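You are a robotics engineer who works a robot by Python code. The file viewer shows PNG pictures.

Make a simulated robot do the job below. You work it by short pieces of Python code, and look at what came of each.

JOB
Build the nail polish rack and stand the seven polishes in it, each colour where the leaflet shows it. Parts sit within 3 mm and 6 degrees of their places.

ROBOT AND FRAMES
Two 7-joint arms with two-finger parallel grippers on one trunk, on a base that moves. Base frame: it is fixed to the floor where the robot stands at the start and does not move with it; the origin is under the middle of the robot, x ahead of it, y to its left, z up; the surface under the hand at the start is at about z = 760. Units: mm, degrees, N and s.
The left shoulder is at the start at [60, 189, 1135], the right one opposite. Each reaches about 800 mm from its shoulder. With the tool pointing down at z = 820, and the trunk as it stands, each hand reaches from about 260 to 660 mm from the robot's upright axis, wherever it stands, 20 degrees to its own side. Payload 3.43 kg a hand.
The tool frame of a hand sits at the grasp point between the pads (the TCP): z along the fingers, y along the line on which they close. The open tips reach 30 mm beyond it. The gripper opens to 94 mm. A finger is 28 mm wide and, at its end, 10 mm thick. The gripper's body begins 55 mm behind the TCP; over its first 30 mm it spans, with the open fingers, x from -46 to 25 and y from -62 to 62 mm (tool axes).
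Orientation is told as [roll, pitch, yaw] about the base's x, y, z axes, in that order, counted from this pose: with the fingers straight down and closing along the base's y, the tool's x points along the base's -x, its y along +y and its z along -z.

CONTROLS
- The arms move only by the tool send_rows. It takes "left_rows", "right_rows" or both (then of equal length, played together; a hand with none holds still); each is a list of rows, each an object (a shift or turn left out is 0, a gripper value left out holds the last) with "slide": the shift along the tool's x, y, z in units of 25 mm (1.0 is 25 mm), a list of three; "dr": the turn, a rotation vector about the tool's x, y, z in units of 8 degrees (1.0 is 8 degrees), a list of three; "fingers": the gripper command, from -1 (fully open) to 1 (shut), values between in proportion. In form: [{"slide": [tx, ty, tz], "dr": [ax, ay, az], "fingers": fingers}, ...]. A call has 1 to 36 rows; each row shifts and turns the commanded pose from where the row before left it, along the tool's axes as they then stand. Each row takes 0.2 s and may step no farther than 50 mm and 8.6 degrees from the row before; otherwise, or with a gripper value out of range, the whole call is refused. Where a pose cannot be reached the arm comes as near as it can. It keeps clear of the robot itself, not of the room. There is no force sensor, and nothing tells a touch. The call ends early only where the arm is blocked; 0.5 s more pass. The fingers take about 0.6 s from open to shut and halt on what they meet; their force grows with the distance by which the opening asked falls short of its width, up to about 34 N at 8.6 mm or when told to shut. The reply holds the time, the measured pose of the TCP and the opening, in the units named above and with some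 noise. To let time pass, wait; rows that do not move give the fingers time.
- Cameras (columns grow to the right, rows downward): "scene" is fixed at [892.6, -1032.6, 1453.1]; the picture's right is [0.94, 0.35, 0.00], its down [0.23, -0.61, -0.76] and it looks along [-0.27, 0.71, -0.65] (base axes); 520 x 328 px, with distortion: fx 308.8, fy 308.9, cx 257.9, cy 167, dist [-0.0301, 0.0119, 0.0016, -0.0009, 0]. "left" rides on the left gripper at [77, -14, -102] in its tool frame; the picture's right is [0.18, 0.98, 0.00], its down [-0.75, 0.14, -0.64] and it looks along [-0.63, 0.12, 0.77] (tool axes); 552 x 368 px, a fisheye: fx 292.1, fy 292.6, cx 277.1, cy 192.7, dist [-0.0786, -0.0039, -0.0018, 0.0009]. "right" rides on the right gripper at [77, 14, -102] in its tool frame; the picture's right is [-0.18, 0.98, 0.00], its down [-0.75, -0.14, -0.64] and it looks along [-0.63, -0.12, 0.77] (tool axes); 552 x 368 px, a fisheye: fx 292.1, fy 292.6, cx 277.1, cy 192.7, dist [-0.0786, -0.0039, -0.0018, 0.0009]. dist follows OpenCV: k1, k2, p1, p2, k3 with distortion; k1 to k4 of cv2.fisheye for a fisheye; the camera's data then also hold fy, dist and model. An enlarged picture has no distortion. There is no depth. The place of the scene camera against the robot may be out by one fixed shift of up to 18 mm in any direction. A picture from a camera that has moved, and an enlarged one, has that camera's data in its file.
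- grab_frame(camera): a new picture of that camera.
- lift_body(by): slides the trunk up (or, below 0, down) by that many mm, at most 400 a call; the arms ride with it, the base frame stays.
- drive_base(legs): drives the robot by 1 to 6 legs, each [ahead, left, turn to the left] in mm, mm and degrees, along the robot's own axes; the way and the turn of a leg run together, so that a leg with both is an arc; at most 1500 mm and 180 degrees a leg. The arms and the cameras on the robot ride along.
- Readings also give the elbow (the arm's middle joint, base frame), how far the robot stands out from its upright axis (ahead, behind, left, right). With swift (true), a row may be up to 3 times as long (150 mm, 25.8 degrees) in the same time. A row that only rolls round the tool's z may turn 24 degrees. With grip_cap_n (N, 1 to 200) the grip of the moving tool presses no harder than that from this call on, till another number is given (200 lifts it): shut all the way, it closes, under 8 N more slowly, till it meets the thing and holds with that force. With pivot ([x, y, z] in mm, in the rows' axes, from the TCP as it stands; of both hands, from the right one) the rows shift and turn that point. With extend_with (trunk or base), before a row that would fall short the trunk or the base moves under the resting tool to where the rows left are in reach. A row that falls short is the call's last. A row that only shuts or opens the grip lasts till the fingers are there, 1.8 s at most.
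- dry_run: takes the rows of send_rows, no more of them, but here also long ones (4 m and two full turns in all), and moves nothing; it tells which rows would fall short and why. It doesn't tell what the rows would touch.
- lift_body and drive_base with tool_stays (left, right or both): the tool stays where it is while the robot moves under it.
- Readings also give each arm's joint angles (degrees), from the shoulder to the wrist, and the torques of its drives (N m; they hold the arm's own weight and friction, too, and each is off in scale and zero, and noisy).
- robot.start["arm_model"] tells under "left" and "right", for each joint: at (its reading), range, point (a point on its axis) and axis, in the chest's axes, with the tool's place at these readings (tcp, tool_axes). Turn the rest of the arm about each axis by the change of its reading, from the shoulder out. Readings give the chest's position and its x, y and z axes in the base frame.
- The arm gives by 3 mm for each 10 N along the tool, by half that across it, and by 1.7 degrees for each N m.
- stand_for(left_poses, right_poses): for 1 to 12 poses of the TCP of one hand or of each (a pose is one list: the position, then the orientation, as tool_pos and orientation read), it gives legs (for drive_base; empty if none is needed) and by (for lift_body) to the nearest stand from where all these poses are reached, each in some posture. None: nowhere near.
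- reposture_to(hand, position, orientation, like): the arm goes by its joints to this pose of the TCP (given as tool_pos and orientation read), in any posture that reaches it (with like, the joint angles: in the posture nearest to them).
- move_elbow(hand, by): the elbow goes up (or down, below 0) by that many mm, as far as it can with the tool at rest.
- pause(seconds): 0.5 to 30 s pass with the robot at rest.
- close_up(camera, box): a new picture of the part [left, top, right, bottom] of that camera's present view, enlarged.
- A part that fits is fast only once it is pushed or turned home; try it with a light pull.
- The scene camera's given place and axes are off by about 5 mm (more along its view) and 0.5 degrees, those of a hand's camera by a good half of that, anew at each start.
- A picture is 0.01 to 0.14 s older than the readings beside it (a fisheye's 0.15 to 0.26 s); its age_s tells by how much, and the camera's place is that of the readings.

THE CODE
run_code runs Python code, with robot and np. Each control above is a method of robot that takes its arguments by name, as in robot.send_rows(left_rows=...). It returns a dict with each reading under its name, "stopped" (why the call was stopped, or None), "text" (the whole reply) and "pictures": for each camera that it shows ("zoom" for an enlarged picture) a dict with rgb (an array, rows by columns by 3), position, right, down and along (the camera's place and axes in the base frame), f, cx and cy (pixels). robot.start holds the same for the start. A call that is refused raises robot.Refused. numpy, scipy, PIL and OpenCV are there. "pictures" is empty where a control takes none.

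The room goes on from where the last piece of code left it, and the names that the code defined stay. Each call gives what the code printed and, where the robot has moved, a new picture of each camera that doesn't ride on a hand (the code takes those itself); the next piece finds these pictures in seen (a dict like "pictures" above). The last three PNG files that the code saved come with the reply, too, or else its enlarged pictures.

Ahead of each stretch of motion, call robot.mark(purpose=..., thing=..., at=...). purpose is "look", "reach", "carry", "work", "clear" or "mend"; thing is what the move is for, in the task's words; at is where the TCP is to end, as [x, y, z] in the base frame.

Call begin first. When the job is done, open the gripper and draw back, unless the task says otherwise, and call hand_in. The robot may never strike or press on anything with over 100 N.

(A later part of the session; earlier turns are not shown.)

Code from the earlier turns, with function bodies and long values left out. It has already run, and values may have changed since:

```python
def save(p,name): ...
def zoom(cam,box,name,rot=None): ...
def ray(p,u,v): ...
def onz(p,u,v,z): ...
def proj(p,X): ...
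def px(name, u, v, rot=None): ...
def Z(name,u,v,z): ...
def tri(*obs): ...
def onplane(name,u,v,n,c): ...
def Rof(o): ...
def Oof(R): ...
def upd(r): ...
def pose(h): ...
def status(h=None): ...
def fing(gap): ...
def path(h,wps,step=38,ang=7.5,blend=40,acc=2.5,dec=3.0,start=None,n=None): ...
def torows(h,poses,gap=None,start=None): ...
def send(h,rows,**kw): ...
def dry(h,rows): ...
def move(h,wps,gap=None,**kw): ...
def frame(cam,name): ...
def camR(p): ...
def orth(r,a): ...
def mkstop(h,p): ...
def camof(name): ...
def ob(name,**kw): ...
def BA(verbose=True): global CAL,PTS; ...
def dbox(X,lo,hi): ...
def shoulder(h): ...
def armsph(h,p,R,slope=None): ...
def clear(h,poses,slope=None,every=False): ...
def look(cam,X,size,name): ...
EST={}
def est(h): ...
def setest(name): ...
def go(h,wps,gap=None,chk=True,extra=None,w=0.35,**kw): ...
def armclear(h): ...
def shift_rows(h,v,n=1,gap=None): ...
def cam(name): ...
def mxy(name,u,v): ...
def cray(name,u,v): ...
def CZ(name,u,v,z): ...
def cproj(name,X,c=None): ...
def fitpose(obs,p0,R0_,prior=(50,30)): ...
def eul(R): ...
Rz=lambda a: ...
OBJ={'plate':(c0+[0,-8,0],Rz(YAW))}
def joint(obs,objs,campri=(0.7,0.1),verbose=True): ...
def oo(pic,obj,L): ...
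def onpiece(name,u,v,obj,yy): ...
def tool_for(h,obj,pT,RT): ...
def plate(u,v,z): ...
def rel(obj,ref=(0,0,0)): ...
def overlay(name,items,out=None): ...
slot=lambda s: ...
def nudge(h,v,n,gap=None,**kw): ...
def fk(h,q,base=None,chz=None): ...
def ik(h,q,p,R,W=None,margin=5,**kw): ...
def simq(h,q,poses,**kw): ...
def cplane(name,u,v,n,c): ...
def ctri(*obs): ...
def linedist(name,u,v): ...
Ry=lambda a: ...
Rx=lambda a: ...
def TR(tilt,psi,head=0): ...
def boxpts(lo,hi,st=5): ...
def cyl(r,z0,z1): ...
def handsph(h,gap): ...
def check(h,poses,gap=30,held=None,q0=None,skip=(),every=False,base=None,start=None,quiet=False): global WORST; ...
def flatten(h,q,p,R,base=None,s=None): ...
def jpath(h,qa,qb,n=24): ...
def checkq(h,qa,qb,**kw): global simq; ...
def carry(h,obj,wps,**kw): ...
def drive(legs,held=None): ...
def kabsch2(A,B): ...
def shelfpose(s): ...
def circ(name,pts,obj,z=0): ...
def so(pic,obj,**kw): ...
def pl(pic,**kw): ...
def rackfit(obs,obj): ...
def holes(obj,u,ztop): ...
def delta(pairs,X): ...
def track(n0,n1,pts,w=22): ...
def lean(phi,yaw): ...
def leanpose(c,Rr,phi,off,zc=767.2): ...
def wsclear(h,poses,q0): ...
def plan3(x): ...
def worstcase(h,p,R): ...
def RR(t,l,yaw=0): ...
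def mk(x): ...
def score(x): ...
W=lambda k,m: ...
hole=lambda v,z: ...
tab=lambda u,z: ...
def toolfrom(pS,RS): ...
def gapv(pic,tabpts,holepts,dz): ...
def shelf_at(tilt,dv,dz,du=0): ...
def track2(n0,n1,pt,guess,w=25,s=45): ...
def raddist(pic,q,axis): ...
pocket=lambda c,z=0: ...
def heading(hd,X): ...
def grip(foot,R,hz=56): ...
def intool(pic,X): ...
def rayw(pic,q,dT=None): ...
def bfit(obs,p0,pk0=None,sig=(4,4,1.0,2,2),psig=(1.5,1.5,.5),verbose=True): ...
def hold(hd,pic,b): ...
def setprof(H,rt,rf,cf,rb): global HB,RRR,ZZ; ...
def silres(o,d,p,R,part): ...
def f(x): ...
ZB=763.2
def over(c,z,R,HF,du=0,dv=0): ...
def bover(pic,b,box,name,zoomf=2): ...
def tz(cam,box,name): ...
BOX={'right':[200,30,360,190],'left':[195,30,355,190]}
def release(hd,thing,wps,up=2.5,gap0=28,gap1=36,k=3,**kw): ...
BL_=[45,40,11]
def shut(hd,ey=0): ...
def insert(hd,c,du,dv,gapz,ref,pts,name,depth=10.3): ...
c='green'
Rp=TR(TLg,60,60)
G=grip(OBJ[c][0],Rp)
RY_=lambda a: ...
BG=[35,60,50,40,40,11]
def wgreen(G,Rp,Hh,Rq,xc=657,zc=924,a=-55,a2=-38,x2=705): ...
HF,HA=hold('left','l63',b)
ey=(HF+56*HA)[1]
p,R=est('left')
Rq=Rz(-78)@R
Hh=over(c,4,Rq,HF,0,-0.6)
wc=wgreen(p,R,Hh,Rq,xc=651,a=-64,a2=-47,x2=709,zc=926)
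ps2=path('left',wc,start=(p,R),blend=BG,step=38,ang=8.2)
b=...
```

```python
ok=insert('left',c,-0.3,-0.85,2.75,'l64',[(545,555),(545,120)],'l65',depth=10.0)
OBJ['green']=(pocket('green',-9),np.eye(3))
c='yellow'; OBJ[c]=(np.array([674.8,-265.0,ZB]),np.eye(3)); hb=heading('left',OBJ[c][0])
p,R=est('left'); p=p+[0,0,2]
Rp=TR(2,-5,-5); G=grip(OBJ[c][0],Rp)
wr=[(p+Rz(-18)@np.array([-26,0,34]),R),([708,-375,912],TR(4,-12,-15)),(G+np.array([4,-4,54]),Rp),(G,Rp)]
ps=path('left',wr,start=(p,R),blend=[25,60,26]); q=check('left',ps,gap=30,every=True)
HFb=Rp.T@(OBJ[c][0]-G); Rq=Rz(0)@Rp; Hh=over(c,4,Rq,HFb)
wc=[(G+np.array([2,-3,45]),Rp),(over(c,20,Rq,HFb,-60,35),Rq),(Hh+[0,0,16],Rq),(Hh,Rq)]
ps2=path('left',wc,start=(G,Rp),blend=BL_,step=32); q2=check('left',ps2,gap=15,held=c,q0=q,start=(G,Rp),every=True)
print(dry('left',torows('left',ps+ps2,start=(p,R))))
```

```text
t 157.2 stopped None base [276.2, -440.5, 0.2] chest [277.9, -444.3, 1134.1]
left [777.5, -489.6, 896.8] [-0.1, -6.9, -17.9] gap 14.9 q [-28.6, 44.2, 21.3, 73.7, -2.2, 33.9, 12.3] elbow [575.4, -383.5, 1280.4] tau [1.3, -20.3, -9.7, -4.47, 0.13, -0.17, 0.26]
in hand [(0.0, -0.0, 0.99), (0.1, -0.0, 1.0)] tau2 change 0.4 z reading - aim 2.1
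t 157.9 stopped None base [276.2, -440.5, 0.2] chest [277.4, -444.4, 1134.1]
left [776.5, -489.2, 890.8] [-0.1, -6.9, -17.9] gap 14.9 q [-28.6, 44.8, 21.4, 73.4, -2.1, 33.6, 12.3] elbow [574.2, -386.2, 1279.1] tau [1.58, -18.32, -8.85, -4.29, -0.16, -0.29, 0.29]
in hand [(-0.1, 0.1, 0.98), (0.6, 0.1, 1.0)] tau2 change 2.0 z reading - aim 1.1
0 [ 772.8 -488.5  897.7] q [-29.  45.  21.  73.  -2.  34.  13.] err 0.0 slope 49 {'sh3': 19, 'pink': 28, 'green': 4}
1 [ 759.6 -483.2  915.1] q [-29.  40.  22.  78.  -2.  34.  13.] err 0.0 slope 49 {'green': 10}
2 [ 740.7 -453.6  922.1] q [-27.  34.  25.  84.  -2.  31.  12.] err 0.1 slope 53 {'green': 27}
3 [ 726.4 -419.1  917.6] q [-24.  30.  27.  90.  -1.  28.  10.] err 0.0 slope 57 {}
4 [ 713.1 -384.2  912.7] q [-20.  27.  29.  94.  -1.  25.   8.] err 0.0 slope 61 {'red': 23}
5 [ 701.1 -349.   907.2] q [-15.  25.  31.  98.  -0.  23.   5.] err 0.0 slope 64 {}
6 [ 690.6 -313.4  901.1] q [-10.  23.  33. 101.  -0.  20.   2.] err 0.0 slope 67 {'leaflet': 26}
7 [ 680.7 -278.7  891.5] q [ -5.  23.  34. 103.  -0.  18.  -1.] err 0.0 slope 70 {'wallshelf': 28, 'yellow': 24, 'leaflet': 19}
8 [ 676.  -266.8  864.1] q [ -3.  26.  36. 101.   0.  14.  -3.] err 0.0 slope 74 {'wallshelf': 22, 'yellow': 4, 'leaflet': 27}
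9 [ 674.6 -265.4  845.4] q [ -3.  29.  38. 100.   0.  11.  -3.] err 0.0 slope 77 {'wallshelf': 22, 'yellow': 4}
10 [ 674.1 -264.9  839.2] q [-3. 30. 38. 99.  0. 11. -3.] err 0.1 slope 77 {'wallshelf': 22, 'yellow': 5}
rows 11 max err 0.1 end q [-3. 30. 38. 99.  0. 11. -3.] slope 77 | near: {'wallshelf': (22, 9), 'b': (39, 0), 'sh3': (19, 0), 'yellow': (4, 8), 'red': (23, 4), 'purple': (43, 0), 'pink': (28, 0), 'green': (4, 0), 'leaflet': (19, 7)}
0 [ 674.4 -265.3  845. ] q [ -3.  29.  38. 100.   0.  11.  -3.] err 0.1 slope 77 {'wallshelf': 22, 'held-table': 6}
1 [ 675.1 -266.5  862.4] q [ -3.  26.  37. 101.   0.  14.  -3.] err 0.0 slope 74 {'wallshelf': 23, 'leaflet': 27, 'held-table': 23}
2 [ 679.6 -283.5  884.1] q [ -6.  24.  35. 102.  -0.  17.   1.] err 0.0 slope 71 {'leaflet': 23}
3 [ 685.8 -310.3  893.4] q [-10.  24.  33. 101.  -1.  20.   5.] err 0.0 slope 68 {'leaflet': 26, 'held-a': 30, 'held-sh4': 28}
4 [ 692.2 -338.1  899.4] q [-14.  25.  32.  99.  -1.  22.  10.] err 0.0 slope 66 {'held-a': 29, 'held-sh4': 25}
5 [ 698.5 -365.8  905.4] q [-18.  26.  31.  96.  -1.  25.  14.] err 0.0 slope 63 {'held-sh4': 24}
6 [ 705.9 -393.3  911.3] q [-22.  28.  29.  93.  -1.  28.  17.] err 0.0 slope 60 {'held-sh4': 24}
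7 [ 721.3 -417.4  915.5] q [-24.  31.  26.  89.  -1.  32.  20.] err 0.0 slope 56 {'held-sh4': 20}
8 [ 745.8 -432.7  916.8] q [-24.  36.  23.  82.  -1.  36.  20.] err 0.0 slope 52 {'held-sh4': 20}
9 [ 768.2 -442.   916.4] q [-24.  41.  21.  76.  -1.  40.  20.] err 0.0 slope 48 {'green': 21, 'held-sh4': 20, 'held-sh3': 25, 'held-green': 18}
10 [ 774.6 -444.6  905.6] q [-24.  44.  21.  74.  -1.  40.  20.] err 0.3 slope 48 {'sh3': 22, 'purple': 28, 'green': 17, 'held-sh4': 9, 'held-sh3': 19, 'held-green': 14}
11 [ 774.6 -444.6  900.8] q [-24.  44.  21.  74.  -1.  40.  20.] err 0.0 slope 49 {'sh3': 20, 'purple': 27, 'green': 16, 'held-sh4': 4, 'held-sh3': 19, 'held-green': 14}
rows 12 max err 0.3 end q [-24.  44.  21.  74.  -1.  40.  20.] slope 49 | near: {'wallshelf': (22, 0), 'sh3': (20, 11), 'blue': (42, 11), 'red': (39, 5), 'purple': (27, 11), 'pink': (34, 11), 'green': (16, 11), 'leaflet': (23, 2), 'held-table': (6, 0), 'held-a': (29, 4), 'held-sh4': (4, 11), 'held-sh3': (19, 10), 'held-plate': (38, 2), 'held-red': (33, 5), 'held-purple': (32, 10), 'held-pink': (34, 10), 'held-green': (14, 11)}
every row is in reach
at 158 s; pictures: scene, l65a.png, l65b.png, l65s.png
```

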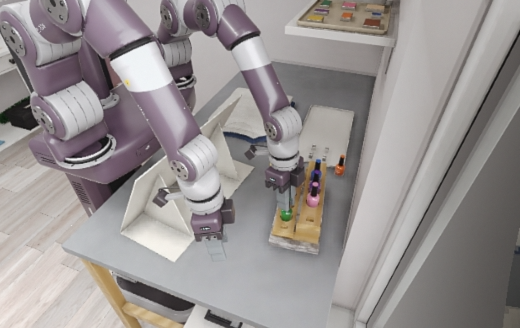

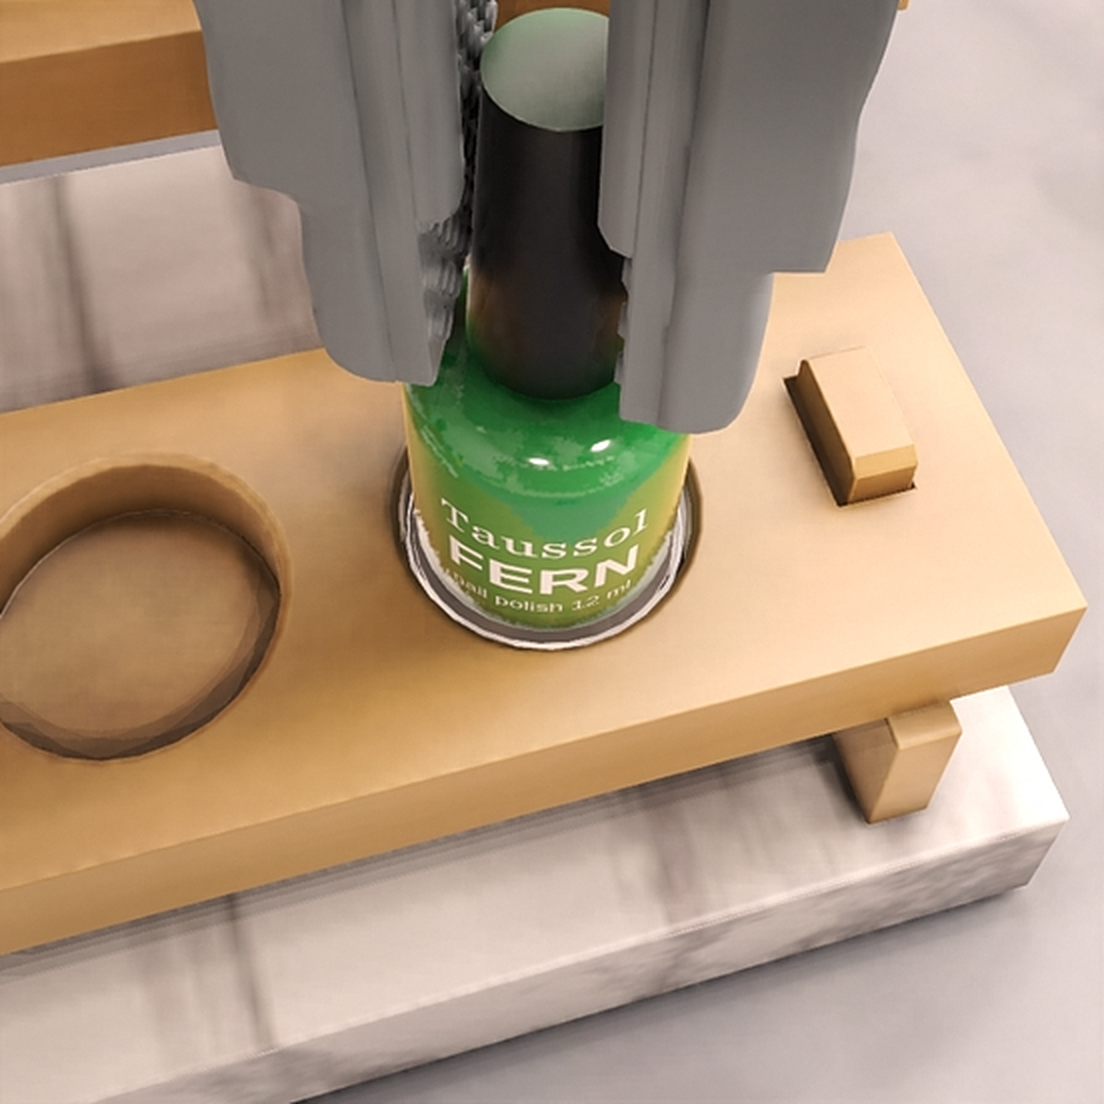

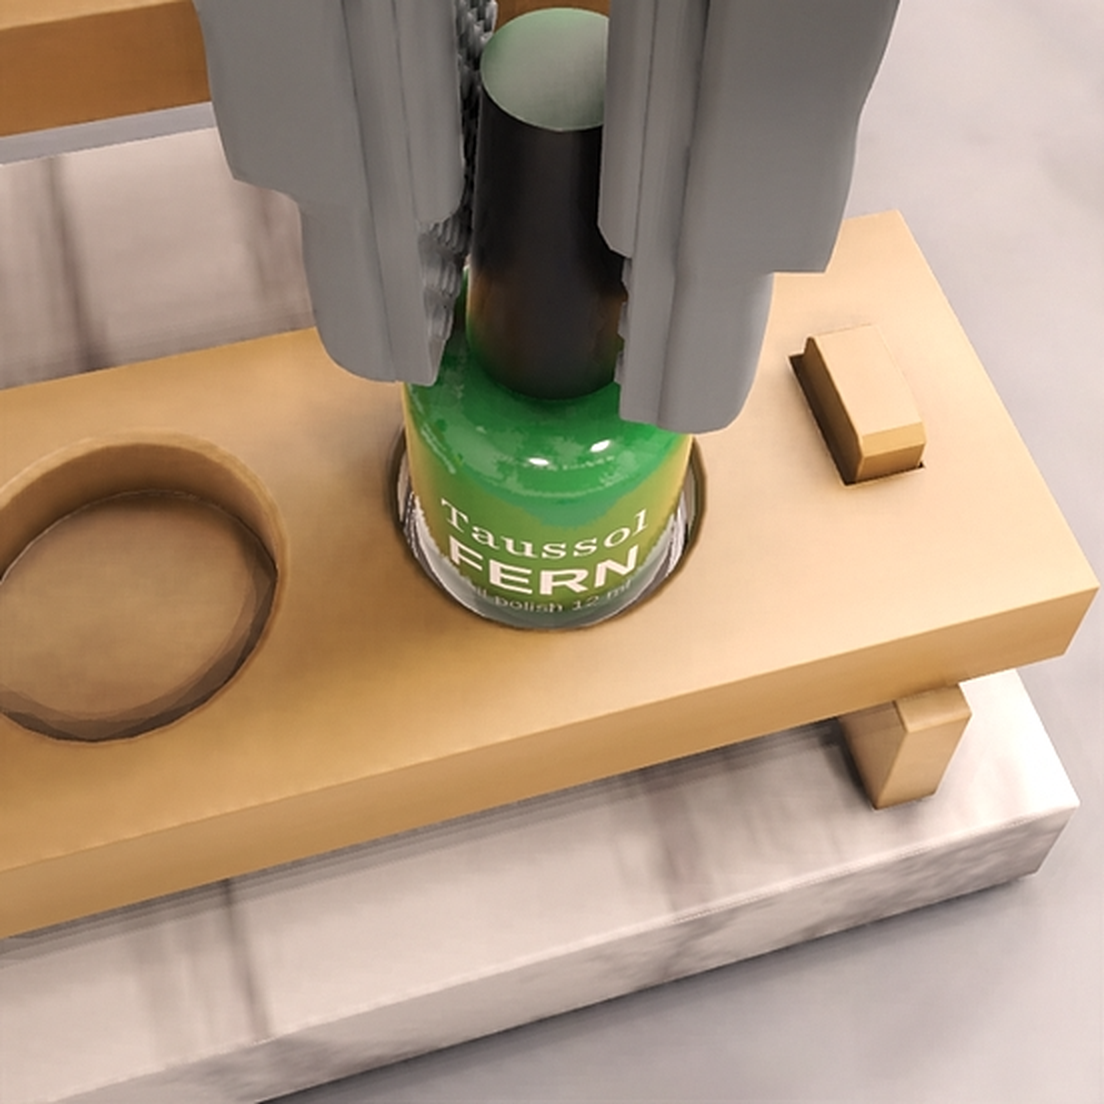

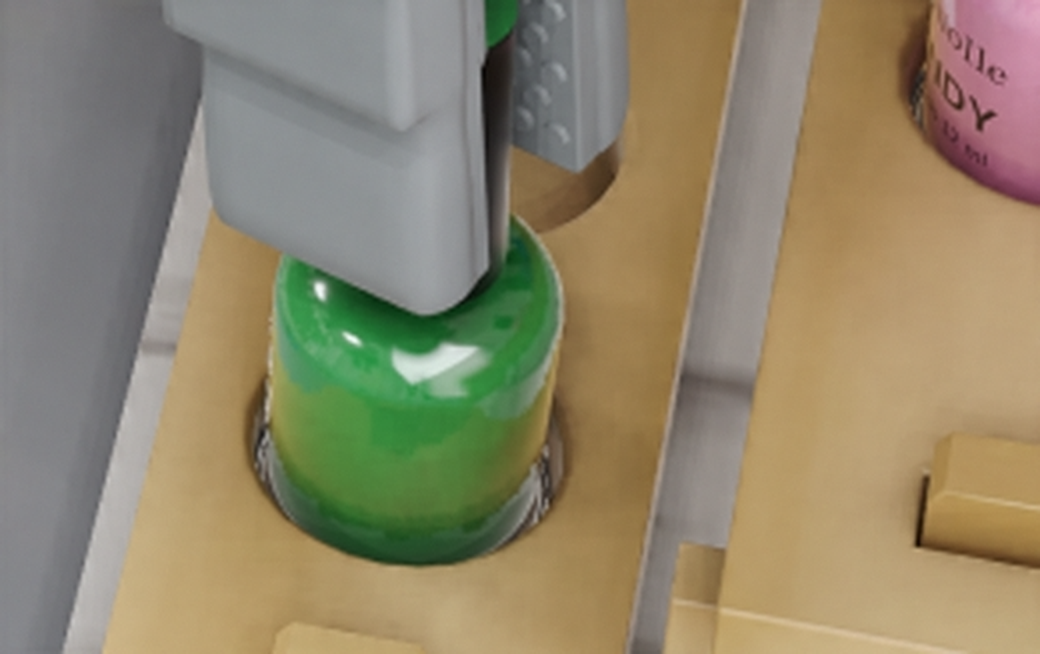

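```python
Rp=TR(3,-40,-40); G=grip(OBJ[c][0],Rp)
wr=[(p+Rz(-18)@np.array([-26,0,34]),R),([704,-378,914],TR(4,-30,-30)),(G+np.array([4,-4,54]),Rp),(G,Rp)]
rows,rr,ps=release('left','green polish',wr,up=2,gap0=30,k=3,blend=[25,60,26]); q=check('left',ps,gap=36)
assert WORST['wallshelf'][0]>=18 and WORST['leaflet'][0]>=24 and WORST['red'][0]>=15
robot.mark(purpose='clear',thing='green polish',at=[float(v) for v in wr[0][0]]); r=send('left',rows)
robot.mark(purpose='reach',thing='yellow polish',at=[float(v) for v in G])
r=send('left',rr+[{}]); EST['left']=ps[-1]; status('left')
look('scene',plate(-15,-10,70),280,'s66_r'); look('left',OBJ[c][0]+[0,0,42],110,'l66'); look('scene',OBJ[c][0]+[0,0,30],160,'s66')
```

```text
rows 11 max err 0.3 end q [ -1.  29.  40.  99.  10.  11. -49.] slope 77 | near: {'wallshelf': (19, 9), 'b': (40, 0), 'sh3': (18, 0), 'yellow': (7, 10), 'red': (23, 4), 'purple': (42, 0), 'pink': (27, 0), 'green': (7, 0), 'leaflet': (27, 6)}
t 161.9 stopped None base [276.2, -440.5, 0.2] chest [277.2, -444.3, 1132.9]
left [673.8, -262.9, 839.4] [0.1, -3.2, -39.9] gap 35.8 q [-0.3, 27.4, 40.8, 99.0, 11.4, 10.5, -50.8] elbow [571.1, -257.1, 1300.7] tau [0.83, -15.1, -7.06, -2.57, -0.07, -0.07, 0.32]
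at 162 s; pictures: scene, s66_r.png, l66.png, s66.png
```

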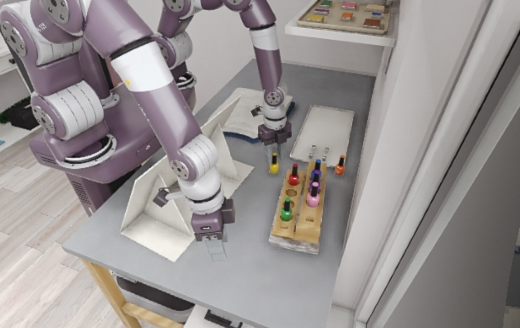

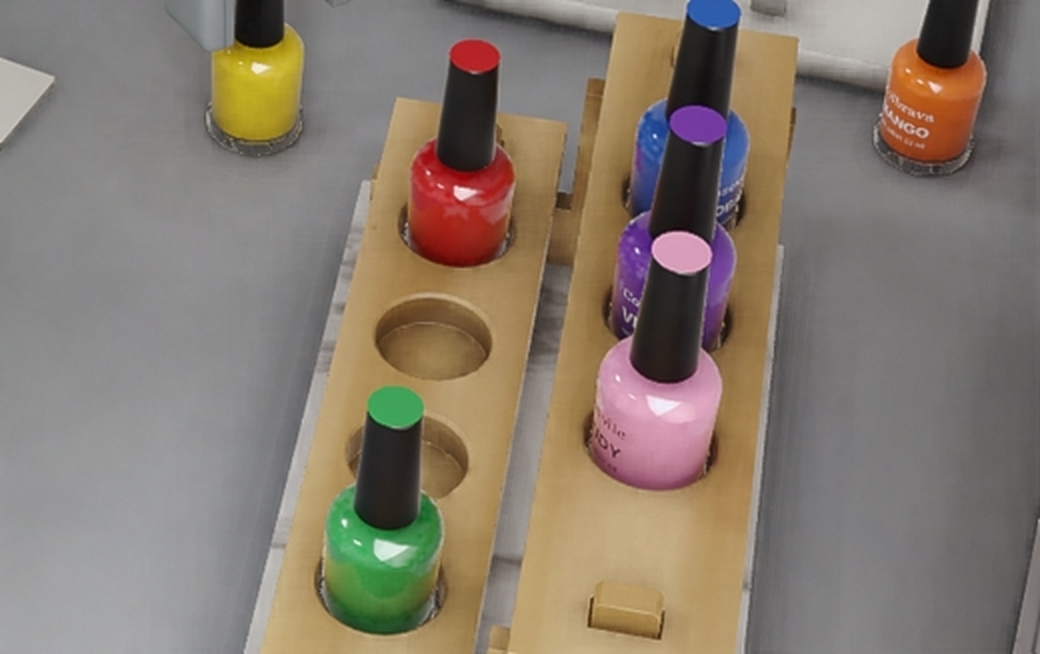

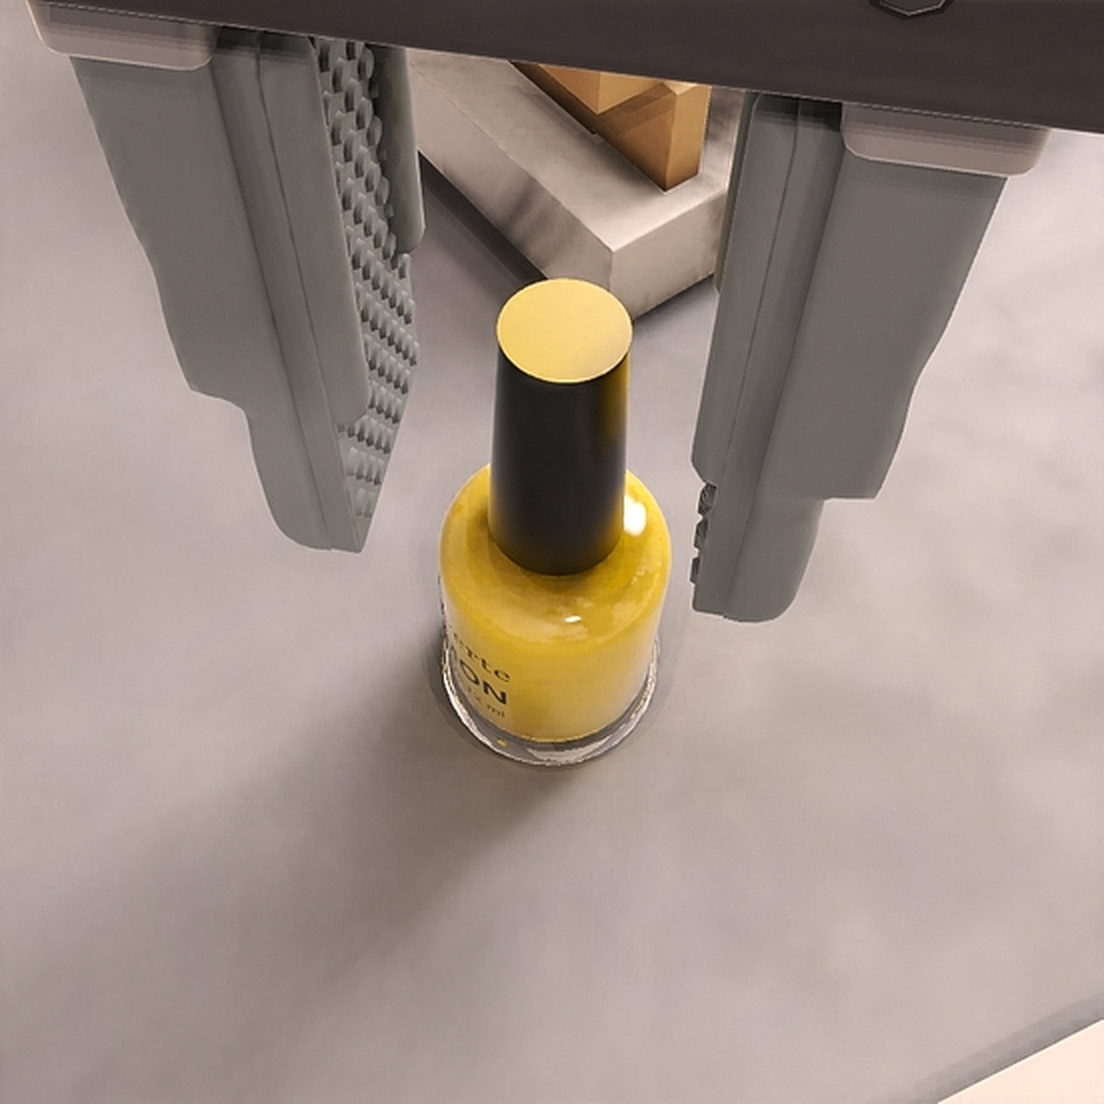

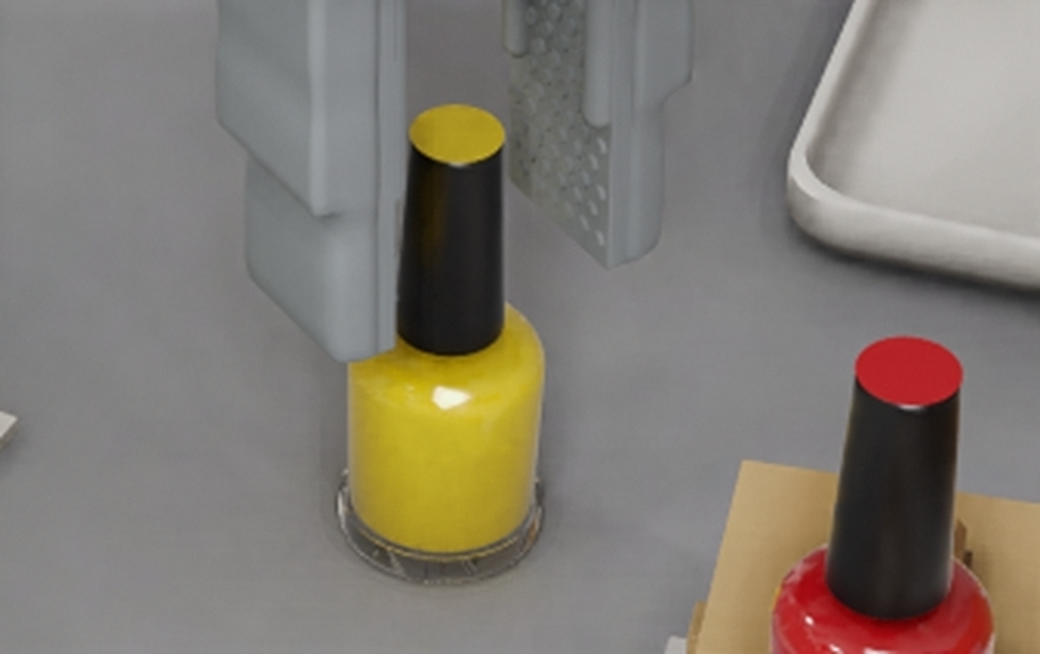

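```python
b=bfit({'l66':dict(foot=[(441,670),(659,668),(550,767),(478,741),(622,741)],body=[(440,548),(672,548)],top=[(496,328),(633,331),(565,278),(564,383)]),'s66':dict(foot=[(335,510),(545,515),(440,584),(370,565),(512,566)],top=[(409,133),(506,134),(457,104),(457,165)])},OBJ[c][0],sig=(4,4,.4,.05,.05))
HF,HA=hold('left','l66',b); print(HF,HA,'grip point',HF+56*HA); ey=(HF+56*HA)[1]
HF[1]=-0.2
assert abs(ey)<3
shut('left',ey); p,R=est('left'); OBJ[c]=(p+R@HF,np.eye(3)); Rq=Rz(36)@R; Hh=over(c,3.8,Rq,HF,-0.2,-1.0)
wc=[(p+np.array([2,-3,45]),R),(over(c,20,Rz(28)@R,HF,-60,35),Rz(28)@R),(Hh+[0,0,16],Rq),(Hh,Rq)]
ps2=path('left',wc,start=(p,R),blend=BL_,step=32); q2=check('left',ps2,gap=15,held=c); assert WORST['wallshelf'][0]>=15 and WORST['leaflet'][0]>=22 and WORST['held-green'][0]>=10
robot.mark(purpose='carry',thing='yellow polish',at=[float(v) for v in Hh])
carry('left',c,wc,blend=BL_,step=32,extra=[{}])
tz('left',BOX['left'],'l67'); look('scene',pocket(c,8),110,'s67'); look('right',pocket(c,8),70,'r67')
```

```text
res [('s66', 'foot', np.float64(0.48)), ('s66', 'foot', np.float64(0.35)), ('s66', 'foot', np.float64(1.01)), ('s66', 'foot', np.float64(0.99)), ('s66', 'foot', np.float64(0.64)), ('s66', 'top', np.float64(1.34)), ('s66', 'top', np.float64(-0.71))] rms 0.47
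foot [ 675.36 -266.99  763.38] tilt about x,y [-0.02 -0.  ] cam {'left': array([ 1.02, -1.86, -0.34])}
[ 2.5 -1.5 76. ] [-0.1  0.  -1. ] grip point [-0.6 -1.5 20.1]
t 163.8 stopped None base [276.2, -440.5, 0.2] chest [277.2, -444.3, 1132.9]
left [672.6, -265.6, 840.2] [0.4, -3.2, -39.7] gap 15.1 q [-0.8, 27.4, 40.6, 99.6, 10.4, 9.9, -49.2] elbow [568.2, -258.8, 1302.7] tau [1.16, -14.95, -7.41, -2.61, 0.02, -0.12, 0.25]
rows 12 max err 0.3 end q [-25.  44.  21.  75.  -2.  38.  22.] slope 49 | near: {'wallshelf': (20, 0), 'sh3': (20, 11), 'blue': (43, 11), 'red': (37, 5), 'purple': (28, 11), 'pink': (34, 10), 'green': (15, 11), 'leaflet': (25, 3), 'held-table': (6, 0), 'held-a': (29, 4), 'held-sh4': (4, 11), 'held-sh3': (19, 10), 'held-plate': (38, 2), 'held-red': (33, 5), 'held-purple': (33, 11), 'held-pink': (34, 11), 'held-green': (12, 10)}
reading - aim [0.7  0.82 1.17] [-0.11 -0.19 -0.11] rows 12
t 167.0 stopped None base [276.2, -440.5, 0.2] chest [279.8, -444.7, 1133.8]
left [774.5, -444.6, 901.8] [-0.1, -3.2, -4.1] gap 15.1 q [-24.1, 41.9, 21.7, 76.2, -1.9, 37.1, 21.2] elbow [577.1, -360.2, 1292.1] tau [1.51, -20.4, -9.21, -4.53, -0.04, -0.17, 0.31]
forearm slope 49.8
at 167 s; pictures: scene, l67.png, s67.png, r67.png
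```

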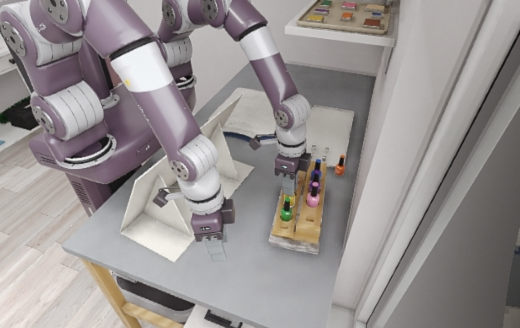

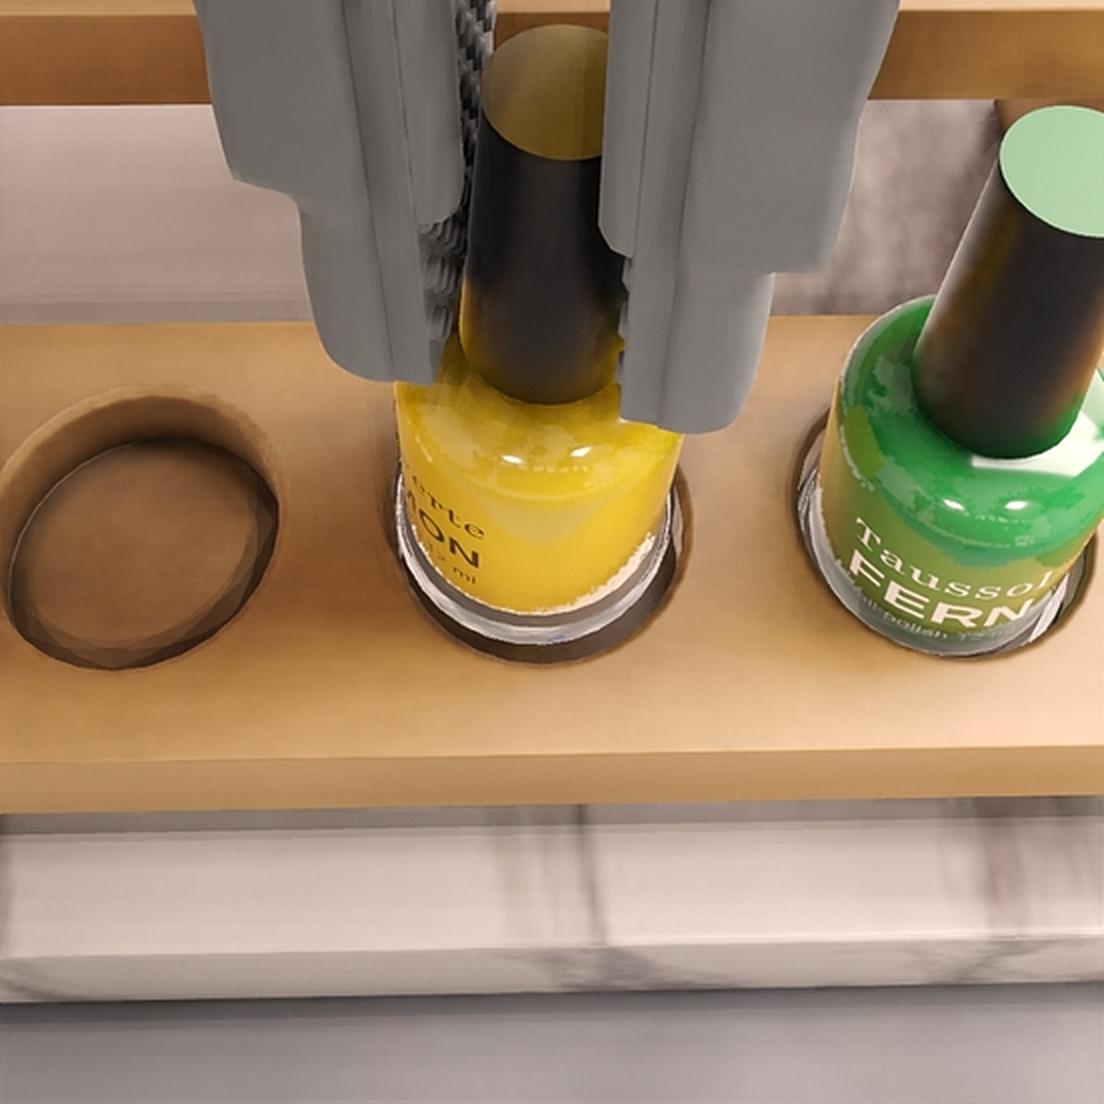

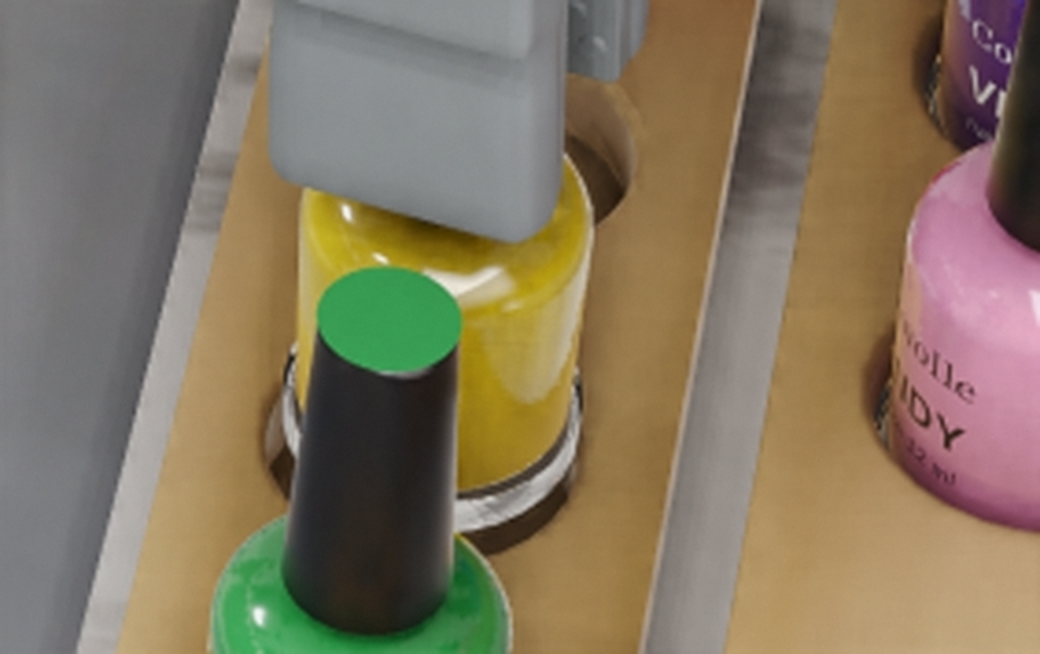

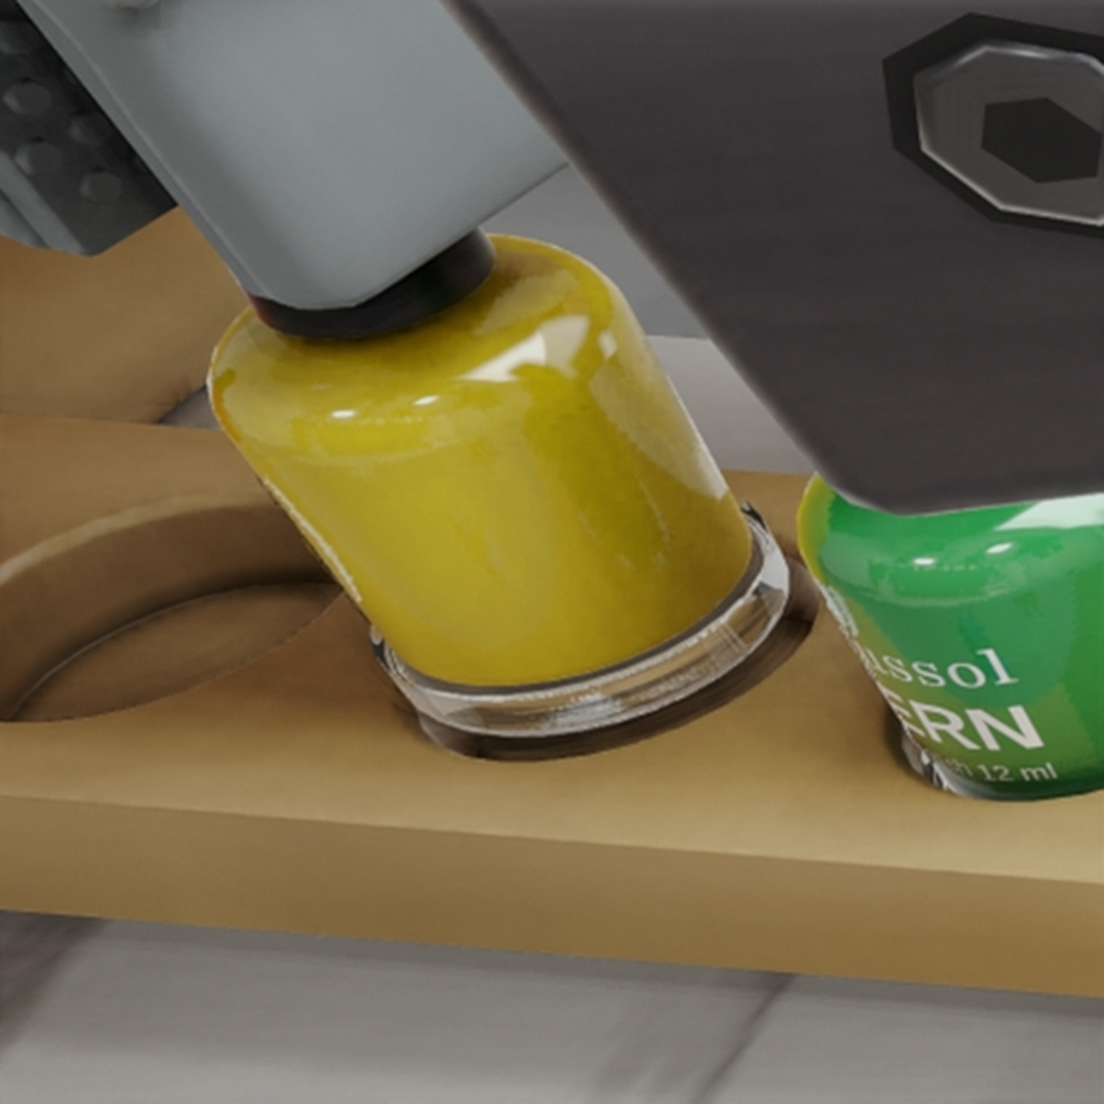

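```python
b=bfit({'l67':dict(foot=[(394,515),(673,510),(535,644),(450,617),(622,617),(409,572),(660,567)],body=[(394,395),(683,440)],top=[(481,88),(558,25),(560,160)],lip=[(684,530),(672,590),(622,642),(545,662),(475,649),(425,611),(401,565)],rim=[(693,530)]),
 's67':dict(foot=[(281,395),(583,410),(460,533),(530,506),(570,465)],body=[(300,215),(594,230)],lip=[(268,460),(288,498),(490,555),(540,531),(568,492)],rim=[(260,440)]),
 'r67':dict(foot=[(520,737),(425,715),(650,711),(755,648),(789,580)],lip=[(445,746),(520,761),(640,741),(760,682),(815,612)])},pocket(c,3),pocket(c),sig=(4,4,1,.7,.7))
bover('l67',b,(350,400,750,700),'o1'); bover('s67',b,(220,310,640,590),'o2'); print(hold('left','l67',b),HF,pocket(c))
```

```text
res [('l67', 'lip', np.float64(0.38)), ('s67', 'foot', np.float64(-0.56)), ('s67', 'body', np.float64(0.42)), ('s67', 'lip', np.float64(0.4)), ('r67', 'foot', np.float64(0.4)), ('r67', 'foot', np.float64(0.51))] rms 0.24
foot [ 775.55 -443.67  823.07] tilt about x,y [1.68 0.36] cam {'left': array([-0.21, -0.07, -1.02]), 'right': array([-0.1 , -0.17,  0.07])}
pocket [ 775.34 -444.71  821.54] | foot - pocket (u,v,z) [0.35 1.01 1.54] sd [0.13 0.15 0.19]
(array([ 3.4,  1.4, 77.4]), array([-0.1, -0. , -1. ])) [ 2.5 -0.2 76. ] [ 775.3 -444.7  820.8]
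at 167 s; pictures: o1.png, o2.png
```

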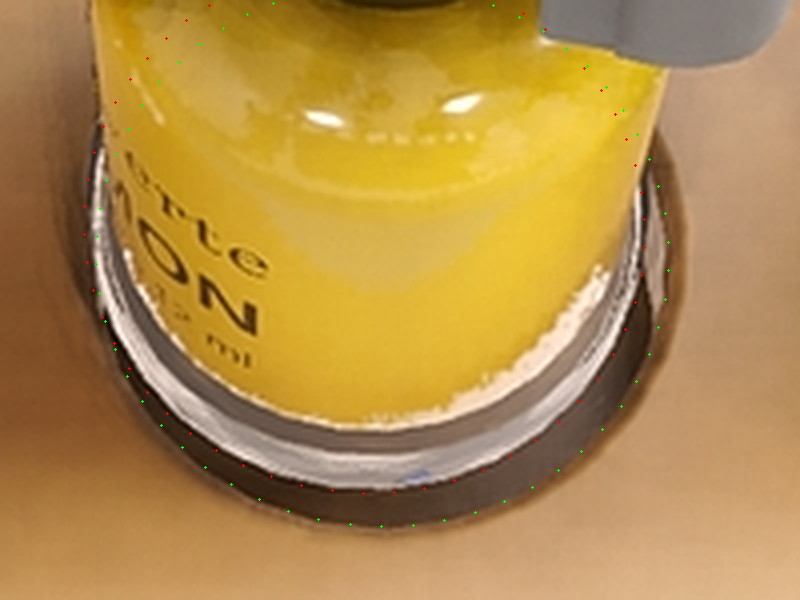

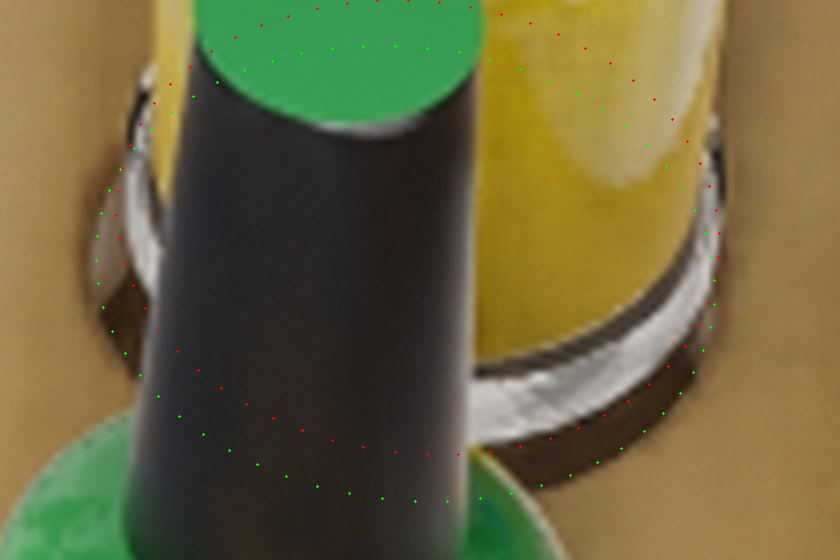

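```python
ok=insert('left',c,-0.5,-1.0,1.6,'l67',[(450,535),(545,150)],'l68',depth=10.3)
OBJ['yellow']=(pocket('yellow',-9),np.eye(3))
look('scene',OBJ['orange'][0]+[0,0,36],170,'s68_o')
```

```text
t 168.0 stopped None base [276.2, -440.5, 0.2] chest [279.8, -444.7, 1133.8]
left [773.3, -445.9, 895.2] [-0.1, -3.3, -4.1] gap 15.1 q [-24.3, 42.6, 22.0, 76.0, -1.9, 36.3, 21.5] elbow [580.1, -361.5, 1282.8] tau [1.6, -20.2, -9.0, -4.2, -0.03, -0.17, 0.3]
in hand [(0.3, -0.3, 0.97), (0.0, -0.0, 1.0)] tau2 change 0.2 z reading - aim 0.8
t 168.6 stopped None base [276.2, -440.5, 0.2] chest [279.8, -444.7, 1133.8]
left [773.4, -446.0, 891.4] [-0.1, -3.3, -4.1] gap 15.1 q [-24.2, 43.1, 22.1, 75.7, -1.9, 35.9, 21.4] elbow [579.1, -365.2, 1285.7] tau [0.13, -18.98, -8.24, -3.68, 0.09, -0.14, 0.33]
in hand [(0.1, -0.1, 0.97), (0.1, -0.0, 1.0)] tau2 change 1.2 z reading - aim 2.3
at 169 s; pictures: scene, l68b.png, l68s.png, s68_o.png
```

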